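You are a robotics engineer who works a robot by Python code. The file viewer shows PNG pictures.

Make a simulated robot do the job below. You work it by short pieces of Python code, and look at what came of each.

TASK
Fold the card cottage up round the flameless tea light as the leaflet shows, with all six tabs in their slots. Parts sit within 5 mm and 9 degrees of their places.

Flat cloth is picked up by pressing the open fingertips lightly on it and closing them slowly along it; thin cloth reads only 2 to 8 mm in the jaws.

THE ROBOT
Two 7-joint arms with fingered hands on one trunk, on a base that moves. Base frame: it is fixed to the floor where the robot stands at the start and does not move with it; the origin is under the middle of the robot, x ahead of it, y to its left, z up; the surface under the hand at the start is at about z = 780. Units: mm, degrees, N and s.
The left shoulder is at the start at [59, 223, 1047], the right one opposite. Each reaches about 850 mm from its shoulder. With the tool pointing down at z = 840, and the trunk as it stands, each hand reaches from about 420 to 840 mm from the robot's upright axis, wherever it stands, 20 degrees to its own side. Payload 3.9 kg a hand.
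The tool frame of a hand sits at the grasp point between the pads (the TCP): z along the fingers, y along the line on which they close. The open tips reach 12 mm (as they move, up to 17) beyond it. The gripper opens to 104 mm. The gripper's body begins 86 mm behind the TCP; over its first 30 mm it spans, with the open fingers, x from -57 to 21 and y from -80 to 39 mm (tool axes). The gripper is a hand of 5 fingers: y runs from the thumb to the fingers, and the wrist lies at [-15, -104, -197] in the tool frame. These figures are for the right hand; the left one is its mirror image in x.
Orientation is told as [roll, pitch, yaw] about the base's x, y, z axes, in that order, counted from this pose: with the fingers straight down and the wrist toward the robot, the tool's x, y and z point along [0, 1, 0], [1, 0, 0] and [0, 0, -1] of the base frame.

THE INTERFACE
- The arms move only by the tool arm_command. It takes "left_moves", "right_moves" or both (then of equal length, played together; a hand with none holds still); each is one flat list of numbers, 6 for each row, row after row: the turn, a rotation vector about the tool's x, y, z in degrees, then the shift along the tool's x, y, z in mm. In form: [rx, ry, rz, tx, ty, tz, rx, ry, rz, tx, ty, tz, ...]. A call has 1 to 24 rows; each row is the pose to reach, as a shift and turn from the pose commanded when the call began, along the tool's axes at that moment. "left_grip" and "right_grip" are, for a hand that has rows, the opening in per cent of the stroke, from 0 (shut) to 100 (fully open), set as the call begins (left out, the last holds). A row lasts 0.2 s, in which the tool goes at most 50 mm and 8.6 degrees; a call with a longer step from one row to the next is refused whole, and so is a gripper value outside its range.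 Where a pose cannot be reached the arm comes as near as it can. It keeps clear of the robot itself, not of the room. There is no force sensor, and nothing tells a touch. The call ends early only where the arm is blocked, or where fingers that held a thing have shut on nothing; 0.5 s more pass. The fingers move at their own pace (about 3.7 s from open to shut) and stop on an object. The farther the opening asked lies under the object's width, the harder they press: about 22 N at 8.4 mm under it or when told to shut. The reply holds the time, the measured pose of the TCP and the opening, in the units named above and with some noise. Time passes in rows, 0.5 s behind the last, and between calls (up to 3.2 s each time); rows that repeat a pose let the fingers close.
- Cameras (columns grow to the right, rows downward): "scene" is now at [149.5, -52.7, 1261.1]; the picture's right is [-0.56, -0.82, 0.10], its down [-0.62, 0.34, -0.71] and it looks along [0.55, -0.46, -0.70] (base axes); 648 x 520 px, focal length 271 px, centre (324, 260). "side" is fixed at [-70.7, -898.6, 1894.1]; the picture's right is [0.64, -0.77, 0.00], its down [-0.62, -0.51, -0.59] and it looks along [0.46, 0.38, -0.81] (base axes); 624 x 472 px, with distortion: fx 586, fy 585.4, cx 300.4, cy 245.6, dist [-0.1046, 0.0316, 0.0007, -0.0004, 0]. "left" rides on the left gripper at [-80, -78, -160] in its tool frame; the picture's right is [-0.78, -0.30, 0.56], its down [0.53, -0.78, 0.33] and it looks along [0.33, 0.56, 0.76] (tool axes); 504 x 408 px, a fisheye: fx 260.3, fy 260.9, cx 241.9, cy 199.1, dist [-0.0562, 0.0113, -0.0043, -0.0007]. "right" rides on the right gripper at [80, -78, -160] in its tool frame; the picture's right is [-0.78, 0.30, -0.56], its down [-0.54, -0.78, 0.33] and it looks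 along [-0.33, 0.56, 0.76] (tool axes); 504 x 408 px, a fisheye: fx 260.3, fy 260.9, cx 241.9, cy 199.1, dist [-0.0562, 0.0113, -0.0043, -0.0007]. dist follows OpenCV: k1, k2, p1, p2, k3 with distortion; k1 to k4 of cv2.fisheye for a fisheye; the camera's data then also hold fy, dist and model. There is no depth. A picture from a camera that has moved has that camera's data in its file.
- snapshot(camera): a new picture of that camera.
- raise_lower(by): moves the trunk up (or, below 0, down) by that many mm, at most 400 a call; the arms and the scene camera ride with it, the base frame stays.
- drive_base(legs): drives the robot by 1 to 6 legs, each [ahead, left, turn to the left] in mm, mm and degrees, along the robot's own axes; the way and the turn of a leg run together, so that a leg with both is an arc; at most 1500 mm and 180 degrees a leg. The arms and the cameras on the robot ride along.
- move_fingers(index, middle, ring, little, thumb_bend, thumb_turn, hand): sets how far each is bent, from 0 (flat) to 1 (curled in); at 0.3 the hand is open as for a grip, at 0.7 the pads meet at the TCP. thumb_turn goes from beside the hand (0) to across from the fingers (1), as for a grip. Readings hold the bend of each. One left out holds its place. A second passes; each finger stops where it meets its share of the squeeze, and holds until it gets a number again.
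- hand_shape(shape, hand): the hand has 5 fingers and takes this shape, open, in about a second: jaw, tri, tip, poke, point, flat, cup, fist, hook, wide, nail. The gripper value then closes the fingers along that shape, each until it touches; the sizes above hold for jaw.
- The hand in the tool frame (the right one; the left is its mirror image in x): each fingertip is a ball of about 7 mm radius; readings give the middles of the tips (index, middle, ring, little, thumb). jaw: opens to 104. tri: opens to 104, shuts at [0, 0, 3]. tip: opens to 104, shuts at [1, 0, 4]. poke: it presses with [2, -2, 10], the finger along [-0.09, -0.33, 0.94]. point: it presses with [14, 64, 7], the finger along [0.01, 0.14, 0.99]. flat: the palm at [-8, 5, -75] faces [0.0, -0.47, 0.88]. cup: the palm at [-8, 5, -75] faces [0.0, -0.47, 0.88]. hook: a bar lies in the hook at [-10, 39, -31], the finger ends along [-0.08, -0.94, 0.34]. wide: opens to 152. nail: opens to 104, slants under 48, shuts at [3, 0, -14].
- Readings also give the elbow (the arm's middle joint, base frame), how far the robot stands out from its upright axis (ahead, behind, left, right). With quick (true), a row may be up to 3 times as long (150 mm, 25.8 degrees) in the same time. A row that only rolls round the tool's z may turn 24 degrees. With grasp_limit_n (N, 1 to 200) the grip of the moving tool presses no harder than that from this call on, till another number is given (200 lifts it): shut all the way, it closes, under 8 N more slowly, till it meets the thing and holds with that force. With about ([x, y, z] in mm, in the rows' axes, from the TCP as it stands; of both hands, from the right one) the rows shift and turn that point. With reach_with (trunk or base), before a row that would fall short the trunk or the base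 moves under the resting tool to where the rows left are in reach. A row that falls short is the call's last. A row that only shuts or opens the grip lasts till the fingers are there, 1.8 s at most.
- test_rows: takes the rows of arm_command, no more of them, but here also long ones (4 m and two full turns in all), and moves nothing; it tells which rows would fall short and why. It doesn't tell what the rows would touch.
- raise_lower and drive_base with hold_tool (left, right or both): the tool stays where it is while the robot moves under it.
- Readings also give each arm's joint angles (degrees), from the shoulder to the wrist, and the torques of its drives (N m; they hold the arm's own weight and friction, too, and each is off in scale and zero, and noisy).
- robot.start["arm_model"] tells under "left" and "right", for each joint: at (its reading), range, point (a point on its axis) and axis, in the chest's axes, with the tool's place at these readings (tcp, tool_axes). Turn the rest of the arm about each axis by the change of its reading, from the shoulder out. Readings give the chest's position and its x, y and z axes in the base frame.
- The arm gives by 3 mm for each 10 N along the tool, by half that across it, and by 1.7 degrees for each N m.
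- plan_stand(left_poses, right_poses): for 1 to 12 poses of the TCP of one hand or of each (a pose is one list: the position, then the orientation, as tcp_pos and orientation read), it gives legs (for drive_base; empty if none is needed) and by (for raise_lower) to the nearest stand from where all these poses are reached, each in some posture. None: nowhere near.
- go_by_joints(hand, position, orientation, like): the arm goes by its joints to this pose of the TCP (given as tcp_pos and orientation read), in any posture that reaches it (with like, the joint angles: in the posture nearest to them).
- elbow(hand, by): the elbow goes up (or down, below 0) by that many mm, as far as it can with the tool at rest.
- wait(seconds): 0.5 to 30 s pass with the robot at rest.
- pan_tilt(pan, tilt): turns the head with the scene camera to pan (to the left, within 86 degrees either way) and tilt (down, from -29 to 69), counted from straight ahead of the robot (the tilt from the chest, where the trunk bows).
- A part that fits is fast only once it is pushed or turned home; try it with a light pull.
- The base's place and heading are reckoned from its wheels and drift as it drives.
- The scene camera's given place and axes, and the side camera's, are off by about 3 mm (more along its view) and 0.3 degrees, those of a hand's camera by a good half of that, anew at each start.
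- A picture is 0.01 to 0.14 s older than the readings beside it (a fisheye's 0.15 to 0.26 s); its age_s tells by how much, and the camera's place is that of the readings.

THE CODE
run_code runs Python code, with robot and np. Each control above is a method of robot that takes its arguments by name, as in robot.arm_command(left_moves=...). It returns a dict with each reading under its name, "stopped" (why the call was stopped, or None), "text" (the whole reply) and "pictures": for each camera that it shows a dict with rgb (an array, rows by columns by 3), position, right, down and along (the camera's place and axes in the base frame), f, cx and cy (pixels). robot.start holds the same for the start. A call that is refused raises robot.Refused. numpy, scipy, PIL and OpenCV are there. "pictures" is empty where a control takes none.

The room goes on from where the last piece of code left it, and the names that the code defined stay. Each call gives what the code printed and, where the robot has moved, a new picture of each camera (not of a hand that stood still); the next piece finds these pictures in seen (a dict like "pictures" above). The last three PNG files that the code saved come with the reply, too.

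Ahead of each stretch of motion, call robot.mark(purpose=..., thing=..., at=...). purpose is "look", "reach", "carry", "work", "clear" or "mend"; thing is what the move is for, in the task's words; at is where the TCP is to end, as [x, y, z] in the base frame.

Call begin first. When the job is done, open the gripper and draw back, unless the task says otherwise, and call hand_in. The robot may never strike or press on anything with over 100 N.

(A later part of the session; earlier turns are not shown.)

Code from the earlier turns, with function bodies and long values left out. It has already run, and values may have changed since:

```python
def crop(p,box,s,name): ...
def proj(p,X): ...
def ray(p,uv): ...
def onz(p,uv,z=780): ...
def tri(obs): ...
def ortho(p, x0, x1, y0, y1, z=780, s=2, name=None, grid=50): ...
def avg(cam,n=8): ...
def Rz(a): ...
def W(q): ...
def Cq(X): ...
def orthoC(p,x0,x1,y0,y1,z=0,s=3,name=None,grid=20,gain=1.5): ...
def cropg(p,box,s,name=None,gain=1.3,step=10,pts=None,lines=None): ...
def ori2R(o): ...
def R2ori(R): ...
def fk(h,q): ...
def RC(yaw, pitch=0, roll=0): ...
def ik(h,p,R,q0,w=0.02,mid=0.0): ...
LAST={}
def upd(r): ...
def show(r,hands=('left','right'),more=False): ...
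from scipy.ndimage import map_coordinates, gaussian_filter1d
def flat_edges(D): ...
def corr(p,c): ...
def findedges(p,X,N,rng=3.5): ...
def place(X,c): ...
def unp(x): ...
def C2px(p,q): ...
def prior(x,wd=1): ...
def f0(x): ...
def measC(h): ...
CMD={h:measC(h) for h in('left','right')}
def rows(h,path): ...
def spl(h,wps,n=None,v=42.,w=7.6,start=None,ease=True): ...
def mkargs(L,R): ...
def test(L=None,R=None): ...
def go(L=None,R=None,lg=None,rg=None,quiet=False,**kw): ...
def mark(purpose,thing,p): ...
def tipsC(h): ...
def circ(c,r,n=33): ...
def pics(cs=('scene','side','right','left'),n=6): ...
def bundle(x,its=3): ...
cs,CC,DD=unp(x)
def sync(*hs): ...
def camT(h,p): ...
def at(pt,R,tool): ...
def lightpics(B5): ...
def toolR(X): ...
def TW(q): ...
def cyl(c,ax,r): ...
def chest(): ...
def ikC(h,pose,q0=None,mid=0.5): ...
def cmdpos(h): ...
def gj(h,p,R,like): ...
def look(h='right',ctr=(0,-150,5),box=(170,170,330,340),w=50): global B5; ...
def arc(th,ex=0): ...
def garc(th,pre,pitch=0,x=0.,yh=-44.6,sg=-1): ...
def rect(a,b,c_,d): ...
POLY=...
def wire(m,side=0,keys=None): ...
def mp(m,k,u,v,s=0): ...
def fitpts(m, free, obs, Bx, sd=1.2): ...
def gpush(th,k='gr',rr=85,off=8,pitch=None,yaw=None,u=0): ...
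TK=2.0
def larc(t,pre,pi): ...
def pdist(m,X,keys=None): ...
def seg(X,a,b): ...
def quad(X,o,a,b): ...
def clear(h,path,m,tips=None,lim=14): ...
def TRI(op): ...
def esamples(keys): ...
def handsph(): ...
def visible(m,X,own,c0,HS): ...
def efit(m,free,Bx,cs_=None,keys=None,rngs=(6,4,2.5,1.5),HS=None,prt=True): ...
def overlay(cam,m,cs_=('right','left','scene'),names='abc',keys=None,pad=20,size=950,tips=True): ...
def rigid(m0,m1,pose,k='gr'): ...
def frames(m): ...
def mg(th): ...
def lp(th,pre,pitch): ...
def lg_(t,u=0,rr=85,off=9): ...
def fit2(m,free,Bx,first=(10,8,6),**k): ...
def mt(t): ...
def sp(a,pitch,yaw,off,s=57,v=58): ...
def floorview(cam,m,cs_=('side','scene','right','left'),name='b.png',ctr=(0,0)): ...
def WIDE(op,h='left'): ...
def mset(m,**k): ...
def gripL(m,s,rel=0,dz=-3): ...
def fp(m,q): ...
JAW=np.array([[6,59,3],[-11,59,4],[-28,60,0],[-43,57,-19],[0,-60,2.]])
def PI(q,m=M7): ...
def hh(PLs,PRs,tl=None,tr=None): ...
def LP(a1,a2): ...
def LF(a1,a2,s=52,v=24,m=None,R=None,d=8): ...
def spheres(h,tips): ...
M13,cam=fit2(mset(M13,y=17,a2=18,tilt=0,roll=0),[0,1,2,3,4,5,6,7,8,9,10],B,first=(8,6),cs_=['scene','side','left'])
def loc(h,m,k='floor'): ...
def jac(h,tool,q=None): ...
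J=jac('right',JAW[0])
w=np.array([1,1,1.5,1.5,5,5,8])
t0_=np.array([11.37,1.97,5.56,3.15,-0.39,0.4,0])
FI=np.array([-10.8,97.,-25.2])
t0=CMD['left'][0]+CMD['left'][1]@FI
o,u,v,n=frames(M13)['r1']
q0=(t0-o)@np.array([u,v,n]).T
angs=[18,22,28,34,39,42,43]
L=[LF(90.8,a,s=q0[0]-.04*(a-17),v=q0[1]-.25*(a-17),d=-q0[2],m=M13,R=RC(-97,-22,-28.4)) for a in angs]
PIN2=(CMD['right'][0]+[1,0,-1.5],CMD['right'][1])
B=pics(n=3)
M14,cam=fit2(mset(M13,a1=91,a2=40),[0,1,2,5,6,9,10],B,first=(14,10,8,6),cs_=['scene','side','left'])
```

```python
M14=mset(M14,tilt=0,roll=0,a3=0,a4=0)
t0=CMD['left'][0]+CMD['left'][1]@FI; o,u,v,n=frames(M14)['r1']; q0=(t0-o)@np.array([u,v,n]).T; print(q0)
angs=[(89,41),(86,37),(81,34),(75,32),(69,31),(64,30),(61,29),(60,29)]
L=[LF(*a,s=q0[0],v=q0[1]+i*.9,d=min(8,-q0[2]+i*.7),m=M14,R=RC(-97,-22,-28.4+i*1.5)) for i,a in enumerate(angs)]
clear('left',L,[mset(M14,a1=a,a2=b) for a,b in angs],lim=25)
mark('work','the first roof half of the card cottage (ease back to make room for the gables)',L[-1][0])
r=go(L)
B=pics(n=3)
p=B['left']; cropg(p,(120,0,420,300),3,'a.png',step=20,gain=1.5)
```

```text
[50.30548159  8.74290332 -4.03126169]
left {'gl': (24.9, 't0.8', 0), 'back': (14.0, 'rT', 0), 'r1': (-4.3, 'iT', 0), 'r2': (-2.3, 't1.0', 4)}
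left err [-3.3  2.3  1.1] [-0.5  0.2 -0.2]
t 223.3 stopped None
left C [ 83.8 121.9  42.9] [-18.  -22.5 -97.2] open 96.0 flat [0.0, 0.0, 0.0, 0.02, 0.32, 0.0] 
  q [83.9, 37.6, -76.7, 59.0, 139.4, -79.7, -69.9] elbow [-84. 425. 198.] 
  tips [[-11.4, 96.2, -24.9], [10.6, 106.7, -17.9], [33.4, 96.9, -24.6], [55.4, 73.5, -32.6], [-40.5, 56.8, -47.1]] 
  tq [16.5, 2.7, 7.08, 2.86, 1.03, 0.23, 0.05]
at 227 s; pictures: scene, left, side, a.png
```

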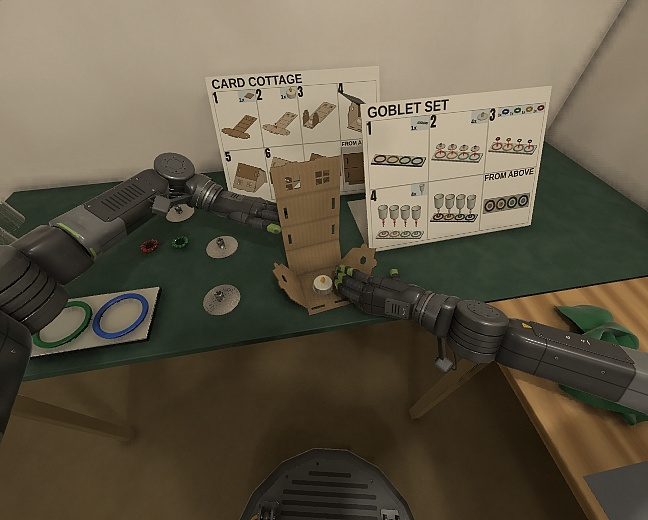

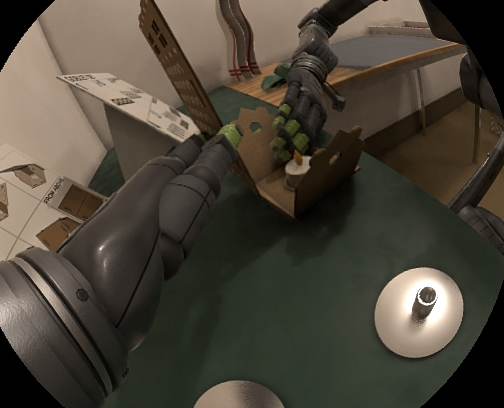

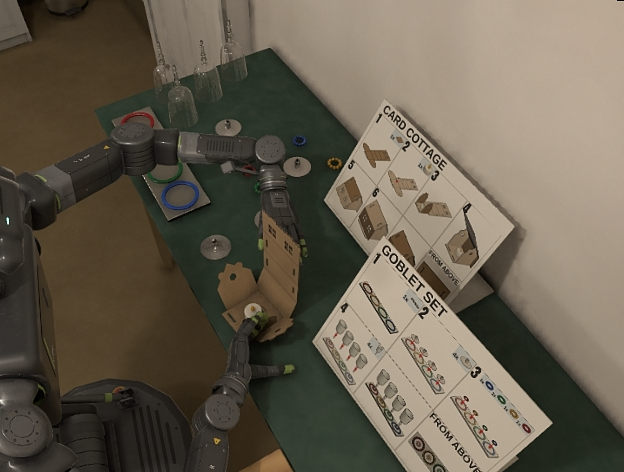

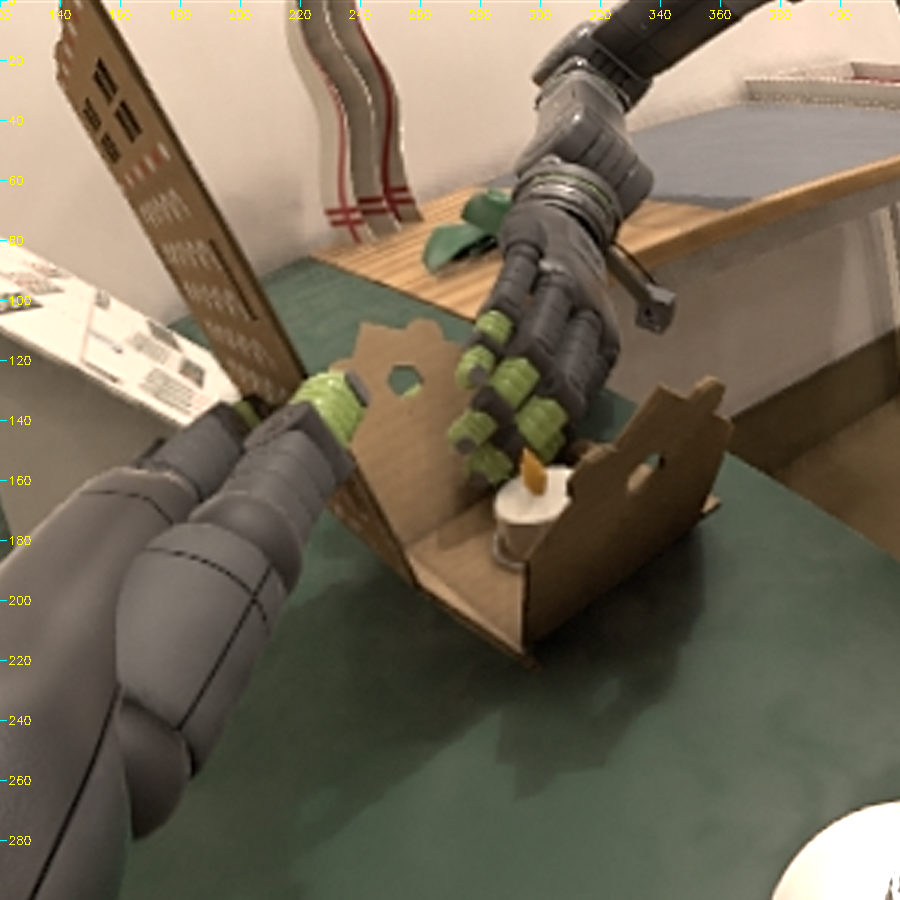

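```python
B=pics(n=5)
M15,cam=fit2(mset(M14,a1=64,a2=22),[0,1,2,3,4,5,6],B,first=(14,10,8,6),cs_=['scene','side','left'])
M15,cam=fit2(M15,[0,1,2,3,4,5,6,7,8],B,first=(),cs_=['scene','side','left'])
overlay(cam,M15,cs_=('side','left','scene')); print(loc('left',M15,'r1')); print(loc('right',M15))
```

```text
fit [-4.3 15.7  7.9 62.1 51.9 64.5 23.2  0.   0.   0.   0.   0. ] sd [0.96 0.87 0.14 0.25 0.31 0.29 0.34] {'scene': 174, 'side': 173, 'left': 110} med 0.16
fit [-4.2 15.9  7.8 62.2 51.9 64.7 22.5  0.9 -0.6  0.   0.   0. ] sd [0.96 0.87 0.14 0.25 0.31 0.35 0.62 0.6  0.57] {'scene': 174, 'side': 173, 'left': 111} med 0.16
[[ 49.6  18.   -5.9]
 [ 41.9  -1.2 -20.6]
 [ 38.7   1.1 -46. ]
 [ 31.9  16.2 -74.6]
 [ 61.9  69.7   2.4]]
[[  -7.8  -29.4    6. ]
 [  -0.   -32.8   21.3]
 [   1.8  -32.5   37.8]
 [ -11.3  -34.3   59.5]
 [ -21.4 -149.9   10.6]]
at 234 s; pictures: a.png, b.png, c.png
```

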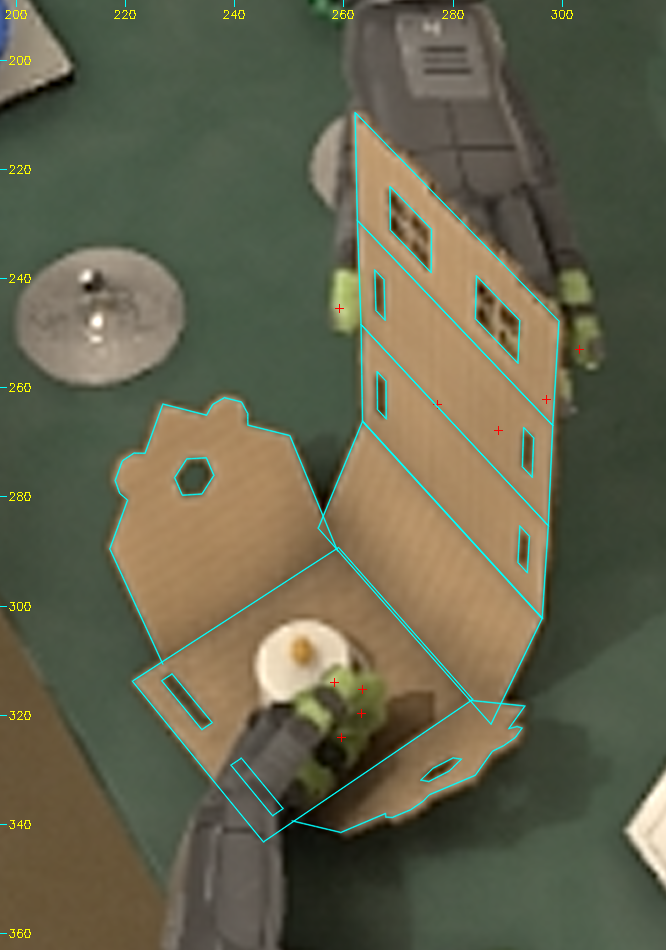

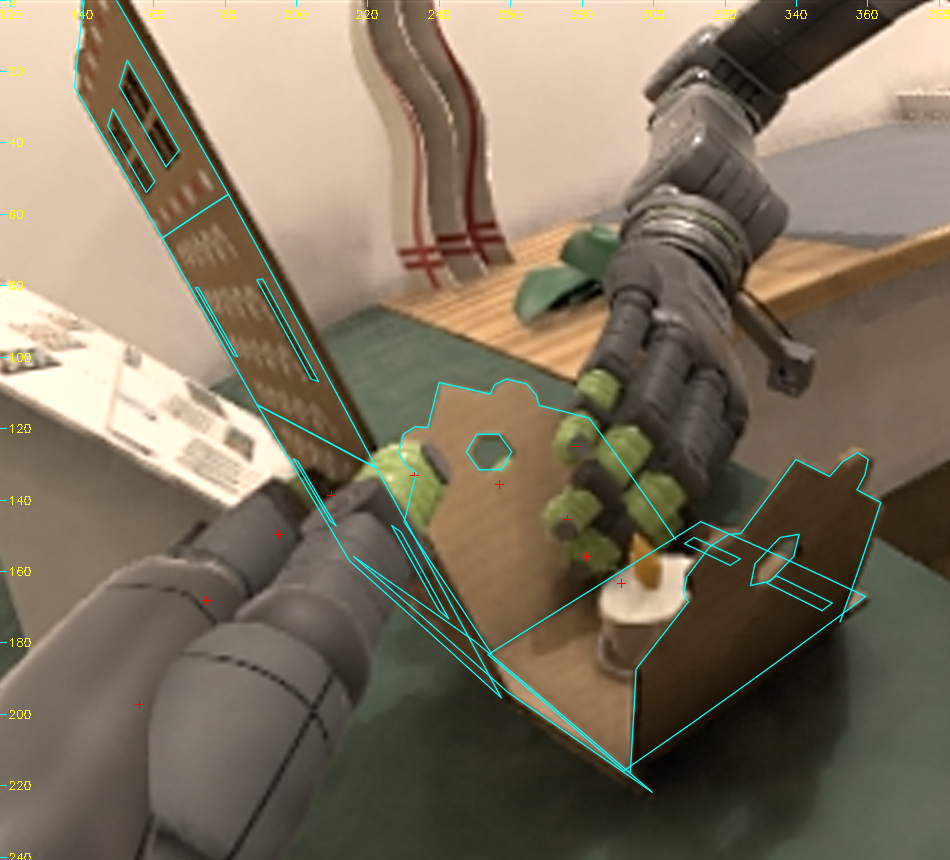

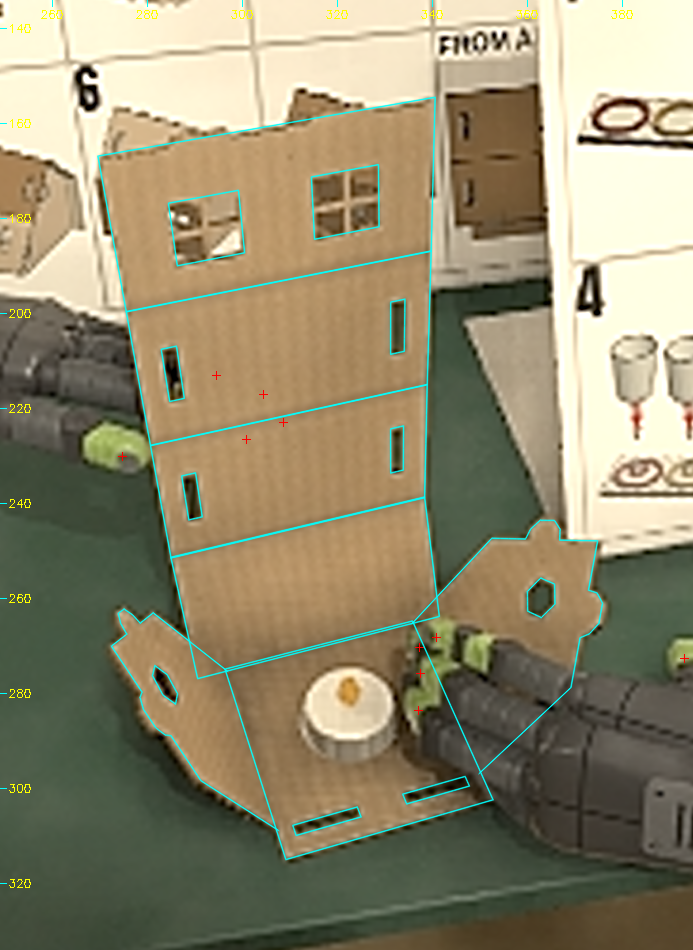

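```python
def Fr(t0_=np.array([11.37,1.97,5.56,3.15,-0.39,0.4,0])):
    J=jac('right',JAW[0]); return np.linalg.lstsq(J*w[:,None],-(np.array(LAST['right_joint torques'])-t0_)*w,rcond=None)[0].round(1)
print(Fr())
M15=mset(M15,a2=23,a3=0,a4=0)
t0=CMD['left'][0]+CMD['left'][1]@FI; o,u,v,n=frames(M15)['r1']; q0=(t0-o)@np.array([u,v,n]).T; print(q0)
angs=[(62,22.5),(57,22),(52,21.5),(48,21),(47,21)]
L=[LF(*a,s=q0[0],v=q0[1]+i*.6,d=-q0[2],m=M15,R=RC(-96,-22,-18+i*2)) for i,a in enumerate(angs)]
clear('left',L,[mset(M15,a1=a,a2=b) for a,b in angs],lim=25)
mark('work','the first roof half of the card cottage (ease back to make room for the gables)',L[-1][0])
r=go(L); print(Fr())
B=pics(n=3)
M16,cam=fit2(mset(M15,a1=49,a2=21),[0,1,2,3,4,5,6],B,first=(14,10,8,6),cs_=['scene','side','left'])
overlay(cam,M16,cs_=('side','left')); print(loc('left',M16,'r1')); print(loc('right',M16))
```

```text
[0.5 2.5 7.8]
[48.29743166 13.77228231 -9.83865271]
left {'r1': (-1.5, 't1.0', 0), 'r2': (-0.8, 't1.0', 0)}
left err [-0.6  0.6  1.3] [-0.1 -0.2  0.1]
t 235.7 stopped None
left C [119.1 126.8  26.5] [ -9.8 -22.1 -96. ] open 96.0 flat [0.0, 0.0, 0.0, 0.02, 0.32, 0.0] 
  q [82.6, 37.7, -75.0, 56.7, 136.1, -74.7, -75.1] elbow [-86. 423. 192.] 
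  tips [[-12.7, 96.5, -23.4], [10.6, 106.7, -17.9], [33.4, 96.9, -24.6], [55.4, 73.5, -32.6], [-41.9, 57.8, -47.2]] 
  tq [16.74, 2.93, 7.01, 2.68, 0.99, 0.33, -0.05]
[-0.2  2.4  7.9]
fit [-1.7 15.9  7.6 62.1 51.8 47.9 20.1  0.   0.   0.   0.   0. ] sd [0.99 0.9  0.15 0.23 0.27 0.29 0.32] {'scene': 176, 'side': 175, 'left': 147} med 0.15
[[ 45.9  18.2  -5.9]
 [ 48.2   0.4 -24.8]
 [ 56.6   4.7 -48.7]
 [ 62.4  21.9 -76.4]
 [ 51.9  69.2  10.6]]
[[ -10.2  -29.5    6.2]
 [  -2.5  -32.2   21.4]
 [  -0.6  -31.9   37.9]
 [ -13.8  -33.8   59.6]
 [ -23.3 -149.4   10.5]]
at 239 s; pictures: scene, left, side, a.png, b.png
```

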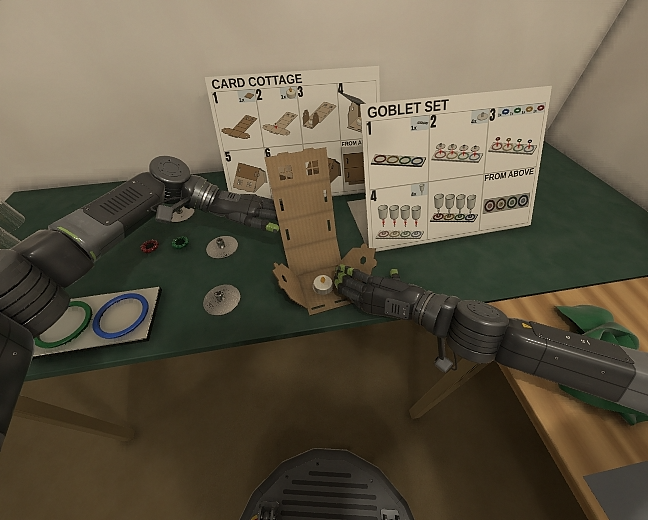

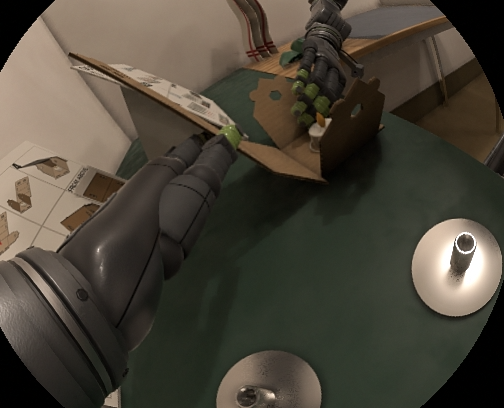

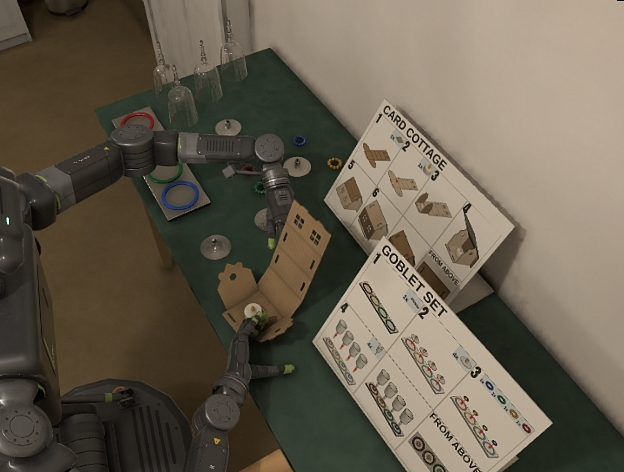

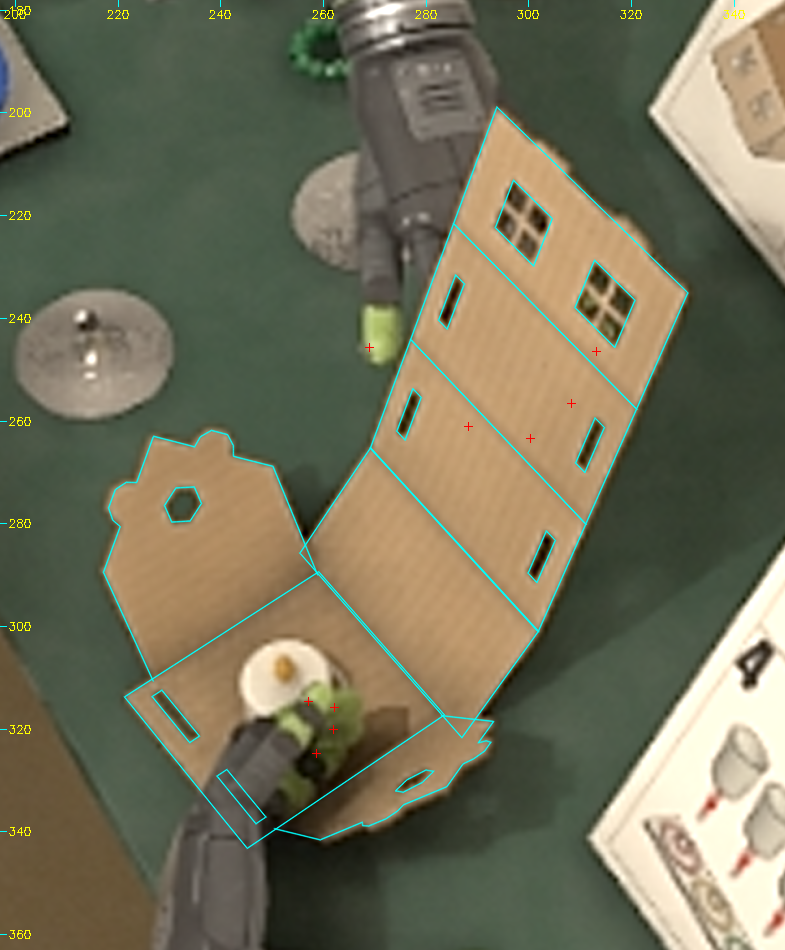

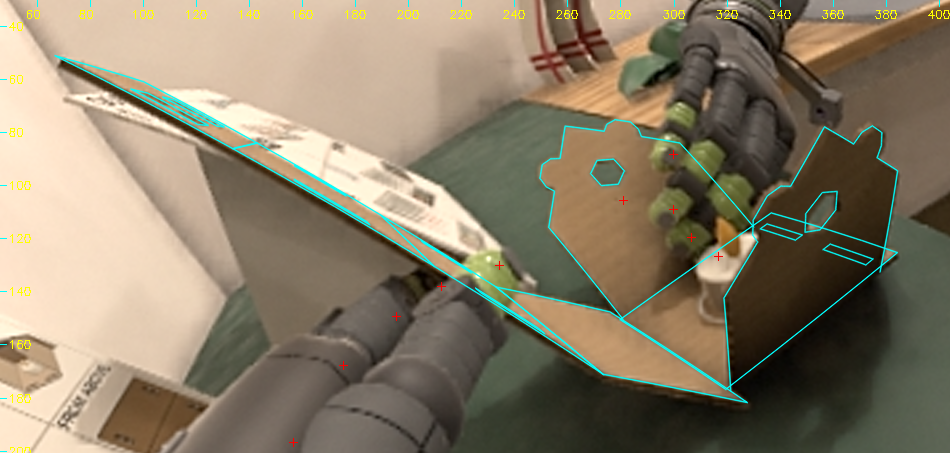

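```python
M16=mset(M16,x=-3.5)
Rr=RC(97,0,-72); LO=(-3.3,0)
R=spl('right',[(CMD['right'][0]+[-1,1,11],CMD['right'][1]),at(fp(M16,(-30,-27,15)),RC(94,0,-71),JAW[0]),at(fp(M16,(-40,-2,15)),Rr,JAW[0])],n=7)
clear('right',R,M16,JAW,lim=12)
mark('mend','the tea light (last 3 mm onto its ring)',R[-1][0])
r=go(None,R)
B=pics(n=4)
M17,cam=fit2(M16,[0,1,2,3,4,5,6,9],B,first=(14,10,8,6))
overlay(cam,M17,cs_=('right','left'),names='ac'); print(loc('left',M17,'r1')); print(loc('right',M17)); floorview(cam,M17,cs_=('side','scene','left'))
for c in cam: print(c,(Cq(cam[c]['position'])-Cq(B[c]['position'])).round(1))
```

```text
right {'floor': (0.1, 'iT', 0), 'gr': (5.6, 'iT', 0), 'table': (2.1, 'iT', 0), 'light': (6.0, 'mD', 0)}
right err [-0.4  1.3 -0.8] [-0.   0.2  0.2]
t 241.5 stopped None
right C [-37.  -48.7  21.8] [-71.8   0.   97.2] open 96.8 jaw [0.32, 0.3, 0.3, 0.3, 0.34, 0.97] 
  q [62.8, 55.5, -83.6, 126.1, -1.6, -14.9, -16.0] elbow [-376. -421.  149.] 
  tips [[5.9, 54.5, 3.9], [-11.0, 58.9, 4.0], [-27.1, 59.8, 0.1], [-43.2, 56.7, -19.3], [-1.2, -60.2, 1.1]] 
  tq [10.56, 3.38, 5.32, 3.58, -0.21, 0.58, -0.02]
fit [-6.5 13.1  7.8 62.  51.7 47.5 20.2  0.   0.   0.1  0.   0. ] sd [0.96 0.76 0.14 0.22 0.25 0.32 0.32 0.23] {'scene': 167, 'side': 180, 'right': 64, 'left': 149} med 0.15
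[[ 48.   20.1 -10.8]
 [ 50.4   2.3 -29.6]
 [ 58.8   6.5 -53.5]
 [ 64.7  23.6 -81.3]
 [ 54.1  71.2   5.6]]
[[ -36.2   -2.7   13.9]
 [ -30.7    1.6   29.9]
 [ -29.4    2.5   46.5]
 [ -42.8   -0.4   67.8]
 [ -37.7 -117.4   21.6]]
scene [-0.2 -0.4  0.2]
side [-0.1  0.5 -0.1]
right [ 1.7 -0.3 -1.2]
left [-2.1  0.3 -1.1]
at 246 s; pictures: scene, right, side, a.png, c.png, b.png
```

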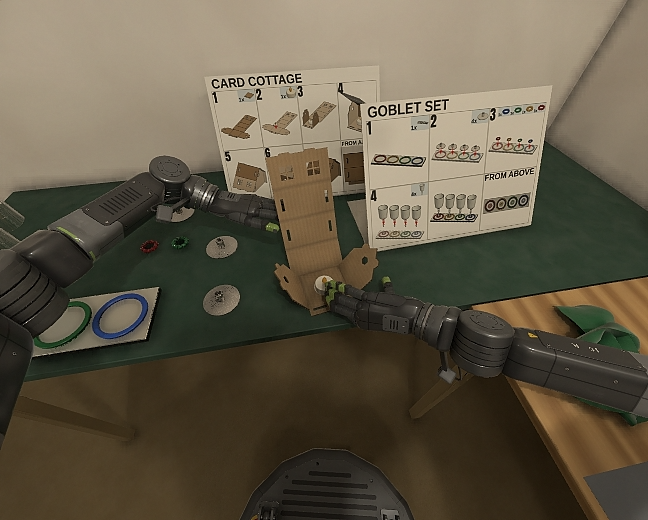

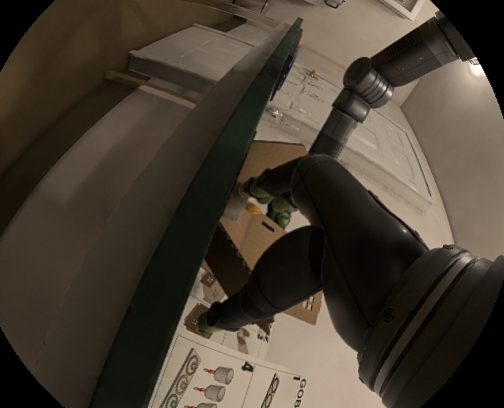

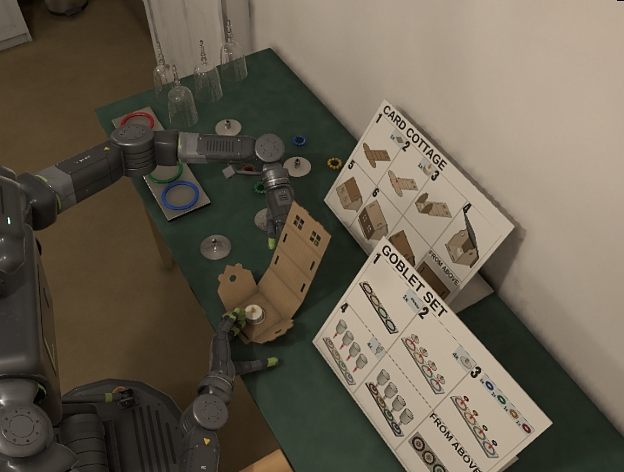

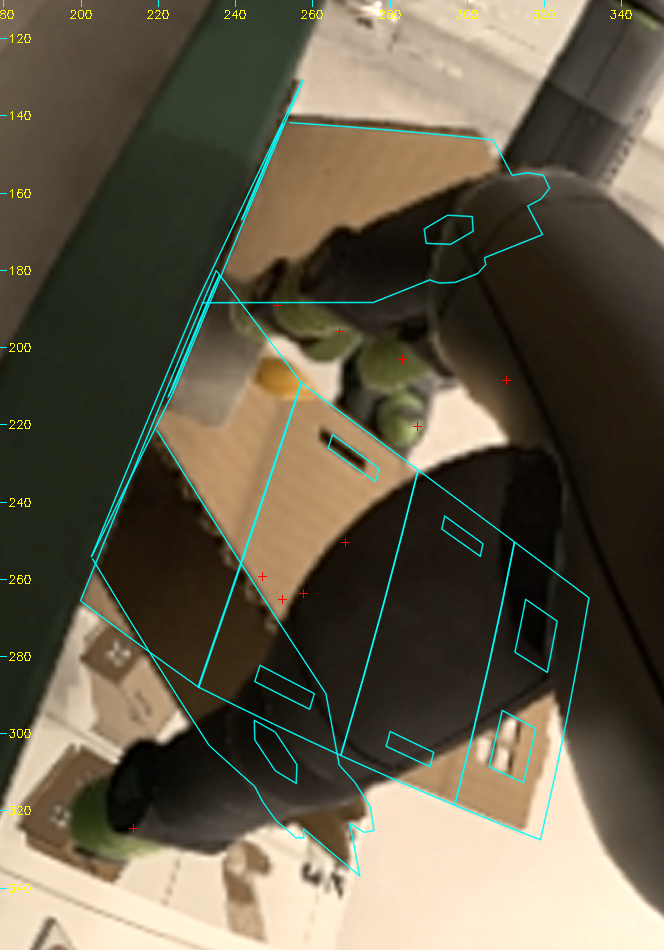

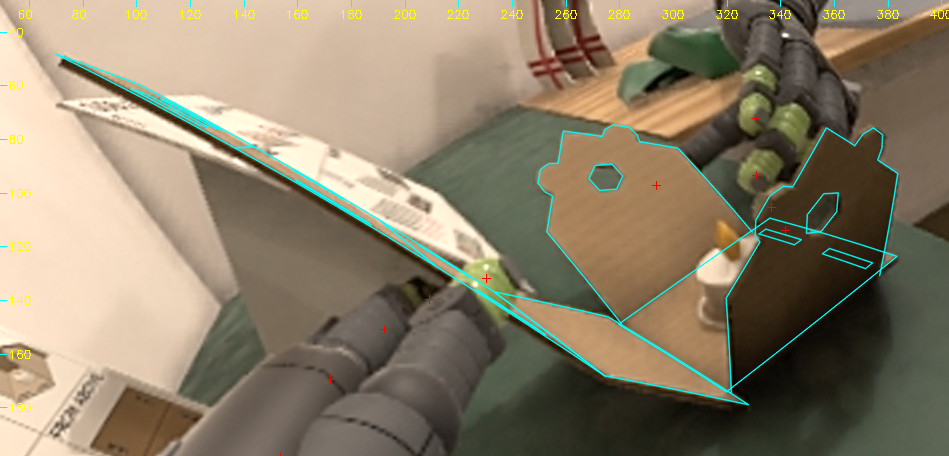

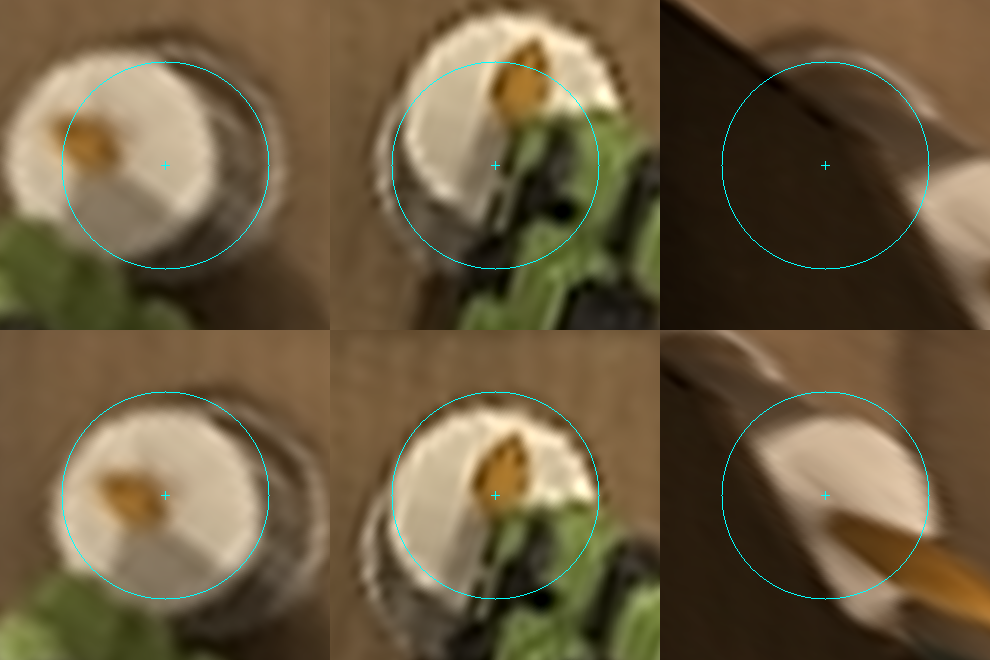

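```python
B=pics(n=6)
M17,cam=fit2(mset(M16,x=-4,y=15),[0,1,2,3,4,5,6],B,first=(),cs_=['scene','side','left'])
for c in cam: print(c,(Cq(cam[c]['position'])-Cq(B[c]['position'])).round(1))
cam['right']=B['right']; overlay(cam,M17,cs_=('right',))
M17b,camb=efit(M17,[0,1,2,3,4,5,6],B,rngs=(3,2,1.5))
for c in camb: print(c,(Cq(camb[c]['position'])-Cq(B[c]['position'])).round(1))
overlay(camb,M17b,cs_=('right',),names='b'); print(loc('right',M17b),loc('left',M17b,'r1'))
overlay(camb,M17b,cs_=('side',),names='c',keys=['floor','gl','gr'])
```

```text
fit [-3.3 12.8  8.1 61.9 51.7 47.8 20.3  0.   0.   0.   0.   0. ] sd [0.98 0.91 0.15 0.24 0.26 0.29 0.32] {'scene': 177, 'side': 178, 'left': 151} med 0.15
scene [ 0.3 -0.6  0.3]
side [ 0.1  0.4 -0.2]
left [-0.4  0.2 -1. ]
fit [-5.3 12.2  8.  62.6 51.9 47.5 20.2  0.   0.   0.   0.   0. ] sd [0.96 0.88 0.14 0.28 0.26 0.32 0.35] {'scene': 165, 'side': 73, 'right': 54, 'left': 148} med 0.17
scene [ 1.2 -0.8 -1. ]
side [-0.1 -0.1  0.1]
right [ 0.   1.3 -0.6]
left [-1.2 -0.3 -1.1]
[[ -37.3   -1.4   14. ]
 [ -31.9    2.9   30. ]
 [ -30.5    3.8   46.5]
 [ -44.     0.9   67.9]
 [ -39.4 -116.1   21.6]] [[ 47.9  20.8  -9.5]
 [ 50.3   2.8 -28.2]
 [ 58.8   6.9 -52.2]
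 [ 64.8  23.9 -80. ]
 [ 54.1  71.9   6.7]]
at 255 s; pictures: a.png, b.png, c.png
```

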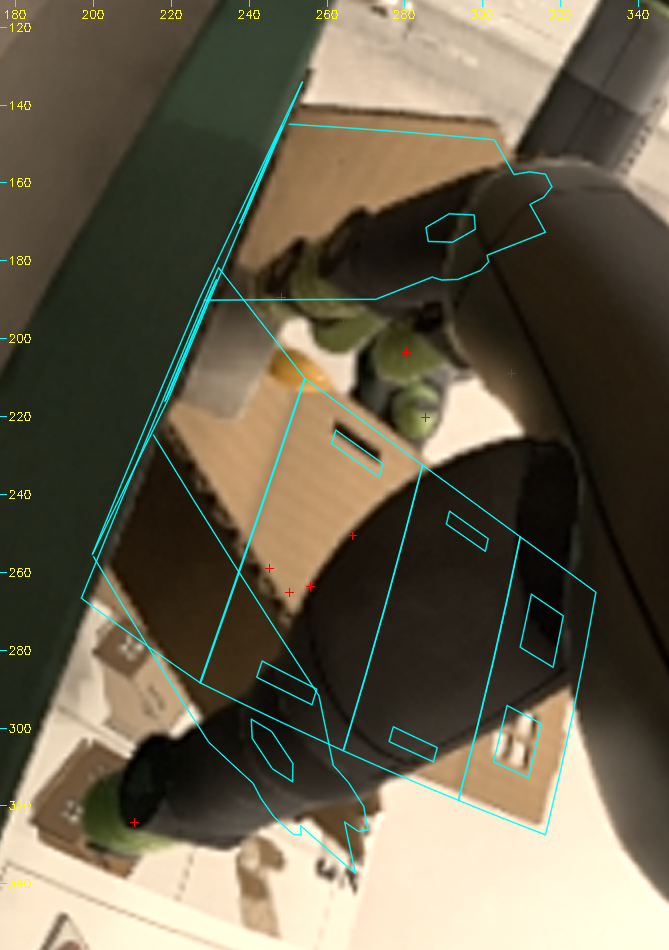

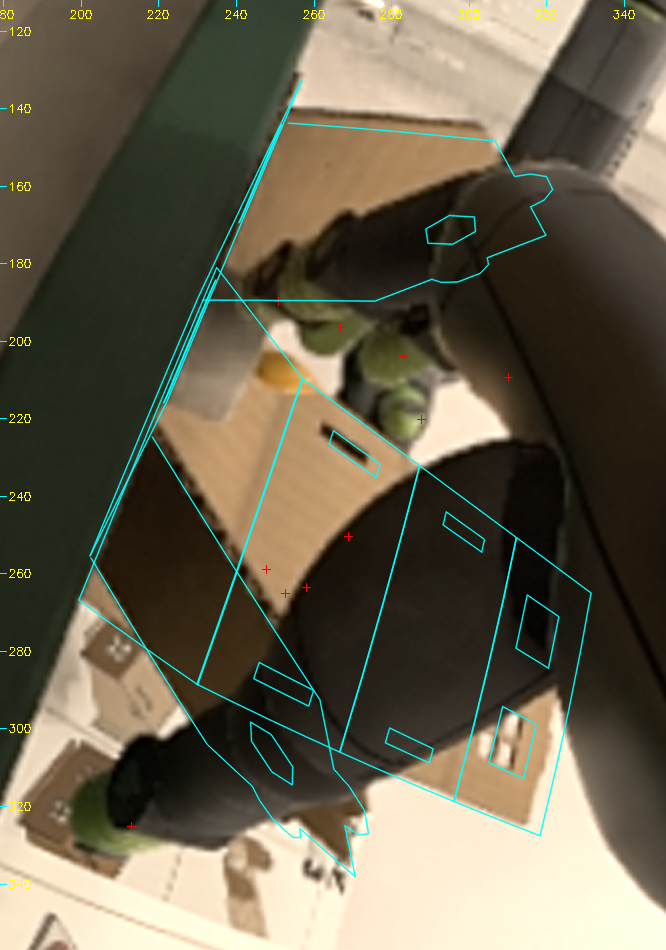

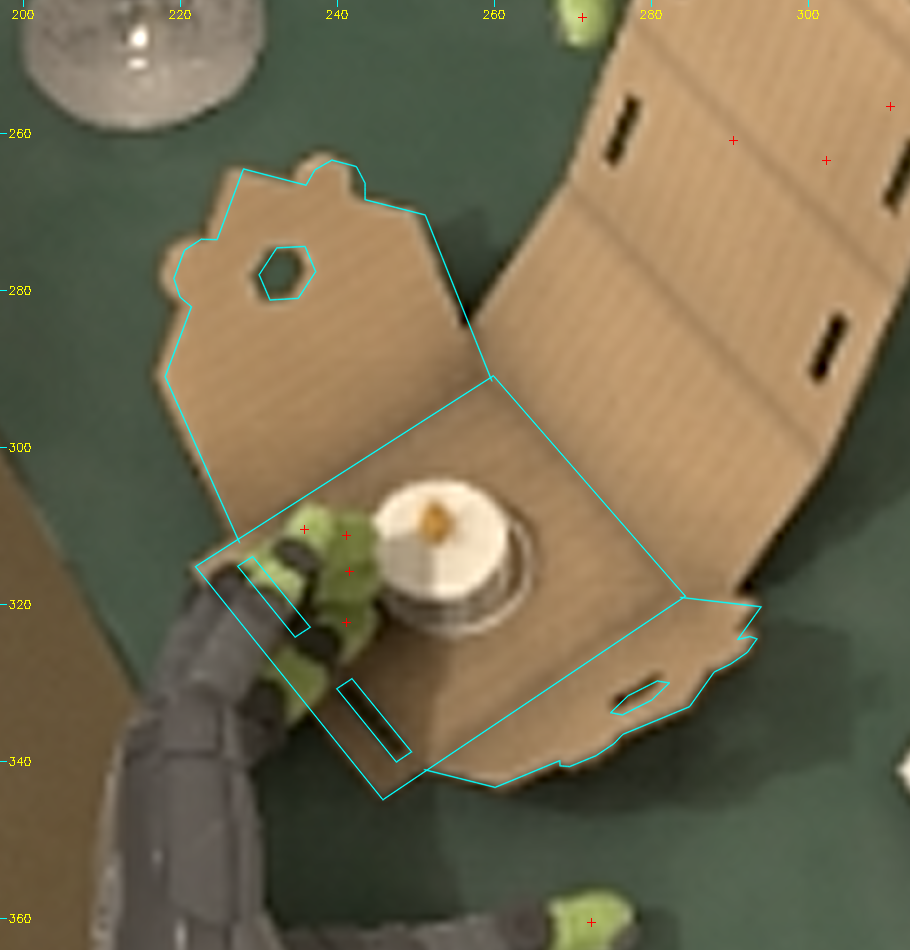

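```python
from scipy.ndimage import gaussian_filter
SGT={'scene':(1.2,.2),'side':(2,.25),'left':(1.,.2),'right':(1.,.2)}
def fit3(m,free,Bx,cs_=None,keys=None,rngs=(3,2.5,2,1.5,1.2),sh=6,sg=None,prt=True,skip={'right':('floor',)},x0=None):
    cs_=cs_ or list(Bx); m=np.array(m,float); E=esamples(keys or list(POLY)); own=np.array([e[0] for e in E]); UV=np.array([e[1:] for e in E]); HS=handsph(); nf=len(free); sg={**SGT,**(sg or {})}
    def pts(mm):
        F=frames(mm); A=np.array([F[k] for k in own]); return A[:,0]+UV[:,:1]*A[:,1]+UV[:,1:2]*A[:,2],UV[:,2:3]*A[:,1]+UV[:,3:]*A[:,2],A[:,3]
    x_=np.r_[m[free],np.zeros(6*len(cs_))]; S=np.concatenate([np.repeat(sg[c],3) for c in cs_])
    def un(x_): mm=m.copy(); mm[free]=x_[:nf]; return mm,{c:corr(Bx[c],x_[nf+6*i:nf+6*i+6]) for i,c in enumerate(cs_)}
    def samp(mm,c,p):
        X,T,N=pts(mm); c0=Cq(p['position']); sd_=np.sign(((c0-X)*N).sum(1))[:,None]; Xs=X+sd_*N*TK/2; im=p['rgbf']
        u=proj(p,W(Xs)); t=proj(p,W(Xs+T))-u; sc_=np.linalg.norm(t,axis=1); t/=sc_[:,None]
        ok=(sc_>.15)&visible(mm,Xs,own,c0,HS)&(u[:,0]>4)&(u[:,1]>4)&(u[:,0]<im.shape[1]-4)&(u[:,1]<im.shape[0]-4)&~np.isin(own,skip.get(c,()))
        return u,t,np.c_[t[:,1],-t[:,0]],ok,sd_
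    off={}
    for c in cs_:
        p=Bx[c]; u,t,n,ok,_=samp(m,c,p); u=u[ok]; n=n[ok]; off[c]=np.zeros(2)
        if sh and ok.sum()>10:
            gx=gaussian_filter(p['rgbf'],(.8,.8,0),order=(0,1,0)); gy=gaussian_filter(p['rgbf'],(.8,.8,0),order=(1,0,0)); k=sh*(1 if c in('left','right') else .6)
            D=np.stack(np.meshgrid(np.arange(-k,k+.01,.5),np.arange(-k,k+.01,.5)),-1).reshape(-1,2); q=u[None]+D[:,None]; g=0
            for ch in range(3): g=g+(map_coordinates(gx[...,ch],[q[...,1],q[...,0]],order=1)*n[:,0]+map_coordinates(gy[...,ch],[q[...,1],q[...,0]],order=1)*n[:,1])**2
            off[c]=D[(g**.25).mean(1).argmax()]
    for it,rng in enumerate(rngs):
        mm,cam=un(x_); ob={}
        for c in cs_:
            p=cam[c]; u,t,n,ok,sd_=samp(mm,c,p)
            if it==0: u=u+off[c]
            rg=rng*(1 if c in('left','right') else .65); ss=np.arange(-rg-2,rg+2.01,.1); im=p['rgbf']; g=0
            for ch in range(3):
                pr=0
                for tt in(-1.5,0,1.5):
                    q=(u+tt*t)[:,None]+ss[None,:,None]*n[:,None]; pr=pr+map_coordinates(im[...,ch],[q[...,1],q[...,0]],order=1,mode='nearest')/3
                g=g+(gaussian_filter1d(pr,5,axis=1,order=1)*10)**2
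            g=np.sqrt(g); pk=np.zeros_like(g,bool); pk[:,20:-20]=((g>=np.roll(g,1,1))&(g>=np.roll(g,-1,1)))[:,20:-20]; g2=g*pk*np.exp(-.5*(ss/(rg*.9))**2); i=g2.argmax(1)
            ob[c]=(u+ss[i][:,None]*n,n,ok&(g2[np.arange(len(i)),i]>7),sd_)
        def f(x_):
            mm,cam=un(x_); X,T,N=pts(mm); return np.concatenate([((proj(cam[c],W((X+s*N*TK/2)[ok]))-q[ok])*n[ok]).sum(1)/.5 for c,(q,n,ok,s) in ob.items() if ok.any()])
        r0=f(x_); J=np.array([(f(x_+np.eye(len(x_))[j]*.02)-r0)/.02 for j in range(len(x_))]).T; Pw=np.r_[np.ones(nf)/30,1/S]; xp=np.r_[m[free],np.zeros(6*len(cs_))]; dx=np.zeros(len(x_))
        for k in range(25):
            wt=1/(1+((r0+J@dx)/max(1,rng*(1-k/12)))**2); H=J.T@(J*wt[:,None])+np.diag(Pw**2); dx=-np.linalg.solve(H,J.T@(wt*r0)+Pw**2*(x_-xp))
        x_=x_+dx
    mm,cam=un(x_)
    if prt:
        print('fit',mm.round(1),'sd',np.sqrt(np.diag(np.linalg.inv(H)))[:nf].round(2),{c:int(o[2].sum()) for c,o in ob.items()},'med',round(np.median(abs(f(x_)))*.5,2))
        print('  ',{c:(x_[nf+6*i:nf+6*i+3].round(1).tolist(),x_[nf+6*i+3:nf+6*i+6].round(2).tolist()) for i,c in enumerate(cs_)})
    return mm,cam
M17,cam=fit3(M17,[0,1,2,3,4,5,6],B)
overlay(cam,M17,cs_=('right','left'))
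for h in('right','left'):
    mh,ch=fit3(M17,[0,1,2,3,4,5,6,11],B,sg={h:(.05,.03)}); print(h,loc(h,mh,'floor' if h=='right' else 'r1')[[0,4]])
```

```text
fit [-5.4 13.3  8.  62.  51.7 47.4 20.6  0.   0.   0.   0.   0. ] sd [0.73 0.76 0.11 0.18 0.2  0.23 0.26] {'scene': 175, 'side': 179, 'right': 29, 'left': 147} med 0.13
   {'scene': ([0.8, -0.4, -1.1], [0.08, 0.1, 0.12]), 'side': ([-0.5, -1.0, 0.9], [-0.1, 0.16, 0.35]), 'right': ([0.5, 2.0, 1.1], [-0.29, 0.05, 0.04]), 'left': ([1.8, 0.2, -0.3], [0.09, -0.03, 0.01])}
fit [-7.8 14.7  8.  62.3 51.6 47.4 20.5  0.   0.   0.   0.  -1.8] sd [0.46 0.45 0.1  0.18 0.2  0.23 0.26 0.34] {'scene': 173, 'side': 178, 'right': 32, 'left': 146} med 0.15
   {'scene': ([0.5, 0.6, -1.4], [-0.14, 0.05, 0.07]), 'side': ([-1.4, -0.8, 2.0], [-0.14, 0.07, 0.36]), 'right': ([-0.0, 0.0, 0.0], [-0.02, -0.0, 0.0]), 'left': ([3.7, 0.7, -0.6], [0.04, 0.2, 0.03])}
right [[ -35.2   -4.3   15.8]
 [ -37.1 -119.    23.4]]
fit [-3.9 12.7  8.  62.1 51.6 47.4 20.6  0.   0.   0.   0.   0.4] sd [0.23 0.4  0.06 0.16 0.2  0.21 0.25 0.28] {'scene': 175, 'side': 180, 'right': 28, 'left': 148} med 0.13
   {'scene': ([1.0, -0.9, -0.6], [0.18, 0.11, 0.1]), 'side': ([-0.1, -1.0, 0.5], [-0.07, 0.2, 0.31]), 'right': ([0.5, 2.8, 1.1], [-0.45, 0.05, -0.01]), 'left': ([0.0, 0.0, -0.0], [0.0, 0.01, 0.01])}
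left [[47.  20.4 -8.5]
 [53.2 71.6  7.7]]
at 255 s; pictures: a.png, b.png
```

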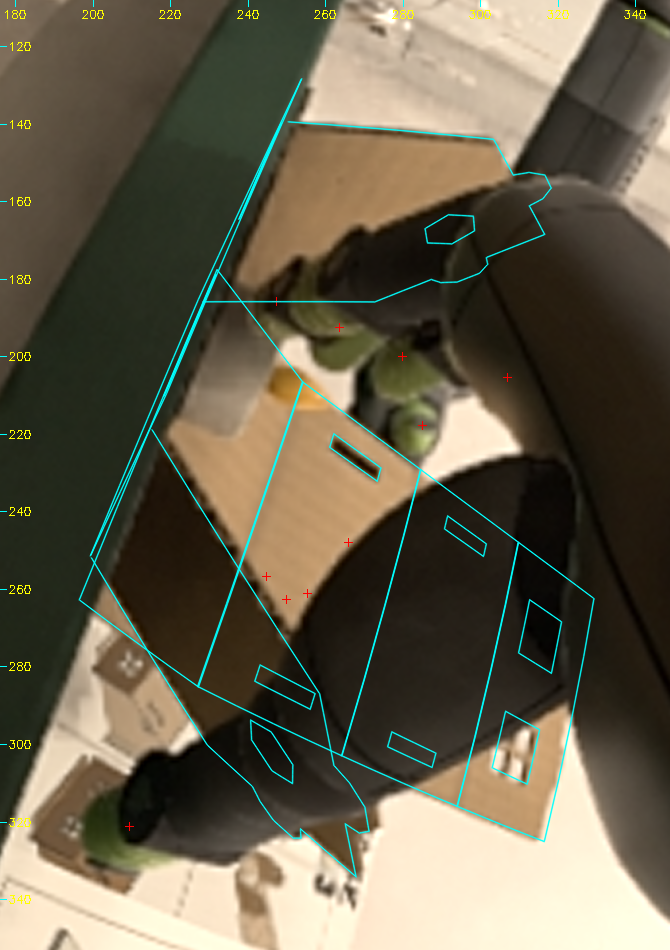

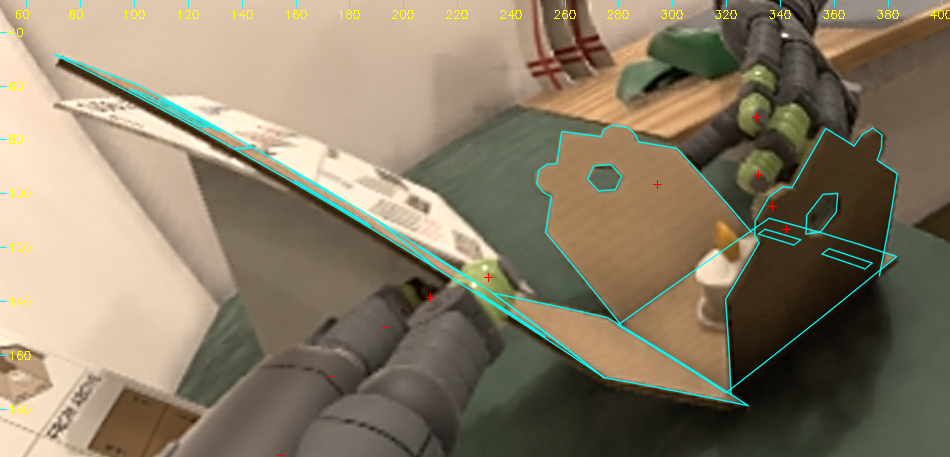

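```python
MR=mset(M17,x=-6.3,y=14)
def TIP(iy,ty):
    iz=np.interp(iy,[50,59,64,74,83,96],[4,3,1,-7,-14.5,-25]); tz=np.interp(-ty,[50,60,65,74,83.4],[3,2,-1.7,-6.7,-13.4])
    return [[np.interp(iy,[59,96],[1.5,11]),iy,iz],[-8,-5,-52],[-25.5,-6.6,-55],[-36,-8,-62],[0,ty,tz]]
for q,yaw,rol in[((-72,-5,52),98,-72),((-64,-5,50),98,-72),((-64,-5,50),104,-65),((-20,-5,48),98,-72),((-35,0,55),98,-72)]:
    P=(fp(MR,q),RC(yaw,0,rol)); qq,e,Jt=ikC('right',P); print(q,qq.round(),round(e,1),Jt[3].round())
print(POLY['gl'])
for q in[(-15,-10,46),(-15,-13,46),(-15,-13,42)]:
    P=(fp(MR,q),RC(96,0,-72)); clear('right',[P],MR,TIP(96,-83.4),lim=20)
for yaw in(98,104,110):
    P=(fp(MR,(-36,0,55)),RC(yaw,0,-72)); clear('right',[P],mset(MR,gl=90,gr=90,a1=90,a2=45),TIP(53,-54),lim=25)
```

```text
(-72, -5, 52) [ 63.  52. -84. 137.  -0. -28. -18.] 0.0 [-357. -410.  139.]
(-64, -5, 50) [ 64.  51. -84. 135.   0. -28. -18.] 0.0 [-352. -407.  139.]
(-64, -5, 50) [ 81.  52. -96. 133.  17. -20. -21.] 0.0 [-330. -417.  195.]
(-20, -5, 48) [ 69.  46. -85. 127.   4. -24. -18.] 0.0 [-322. -395.  144.]
(-35, 0, 55) [ 68.  47. -85. 130.   4. -27. -18.] 0.0 [-327. -397.  144.]
[array([[-43. ,   0. ],
       [-43. ,  59. ],
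       [-28.5,  73.5],
       [-30.3,  78. ],
       [-29.8,  84. ],
       [-24. ,  89.8],
       [-18.5,  90. ],
       [-14.5,  87.3],
       [  0. , 101.9],
       [ 14.5,  87.3],
       [ 18.5,  90. ],
       [ 24. ,  89.8],
       [ 29.8,  84. ],
       [ 30.3,  78. ],
       [ 28.5,  73.5],
       [ 43. ,  59. ],
       [ 43. ,   0. ]]), array([[ 0.        , 75.2       ],
       [ 7.53442101, 70.85      ],
       [ 7.53442101, 62.15      ],
       [ 0.        , 57.8       ],
       [-7.53442101, 62.15      ],
       [-7.53442101, 70.85      ],
       [-0.        , 75.2       ]])]
right {'gl': (-4.2, 'iD', 0), 'gr': (-3.5, 't0.8', 0)}
right {'gl': (-5.0, 'iD', 0), 'gr': (-2.5, 't0.8', 0)}
right {'gl': (-4.6, 'iD', 0), 'gr': (-4.2, 't0.8', 0)}
right {'gl': (0.0, 'iT', 0), 'gr': (-0.5, 't1.0', 0)}
right {'gl': (0.0, 'iT', 0), 'gr': (-1.1, 't1.0', 0)}
right {'gl': (-0.5, 'iT', 0), 'gr': (-2.2, 't1.0', 0)}
at 255 s; pictures: none, as the robot has not moved
```

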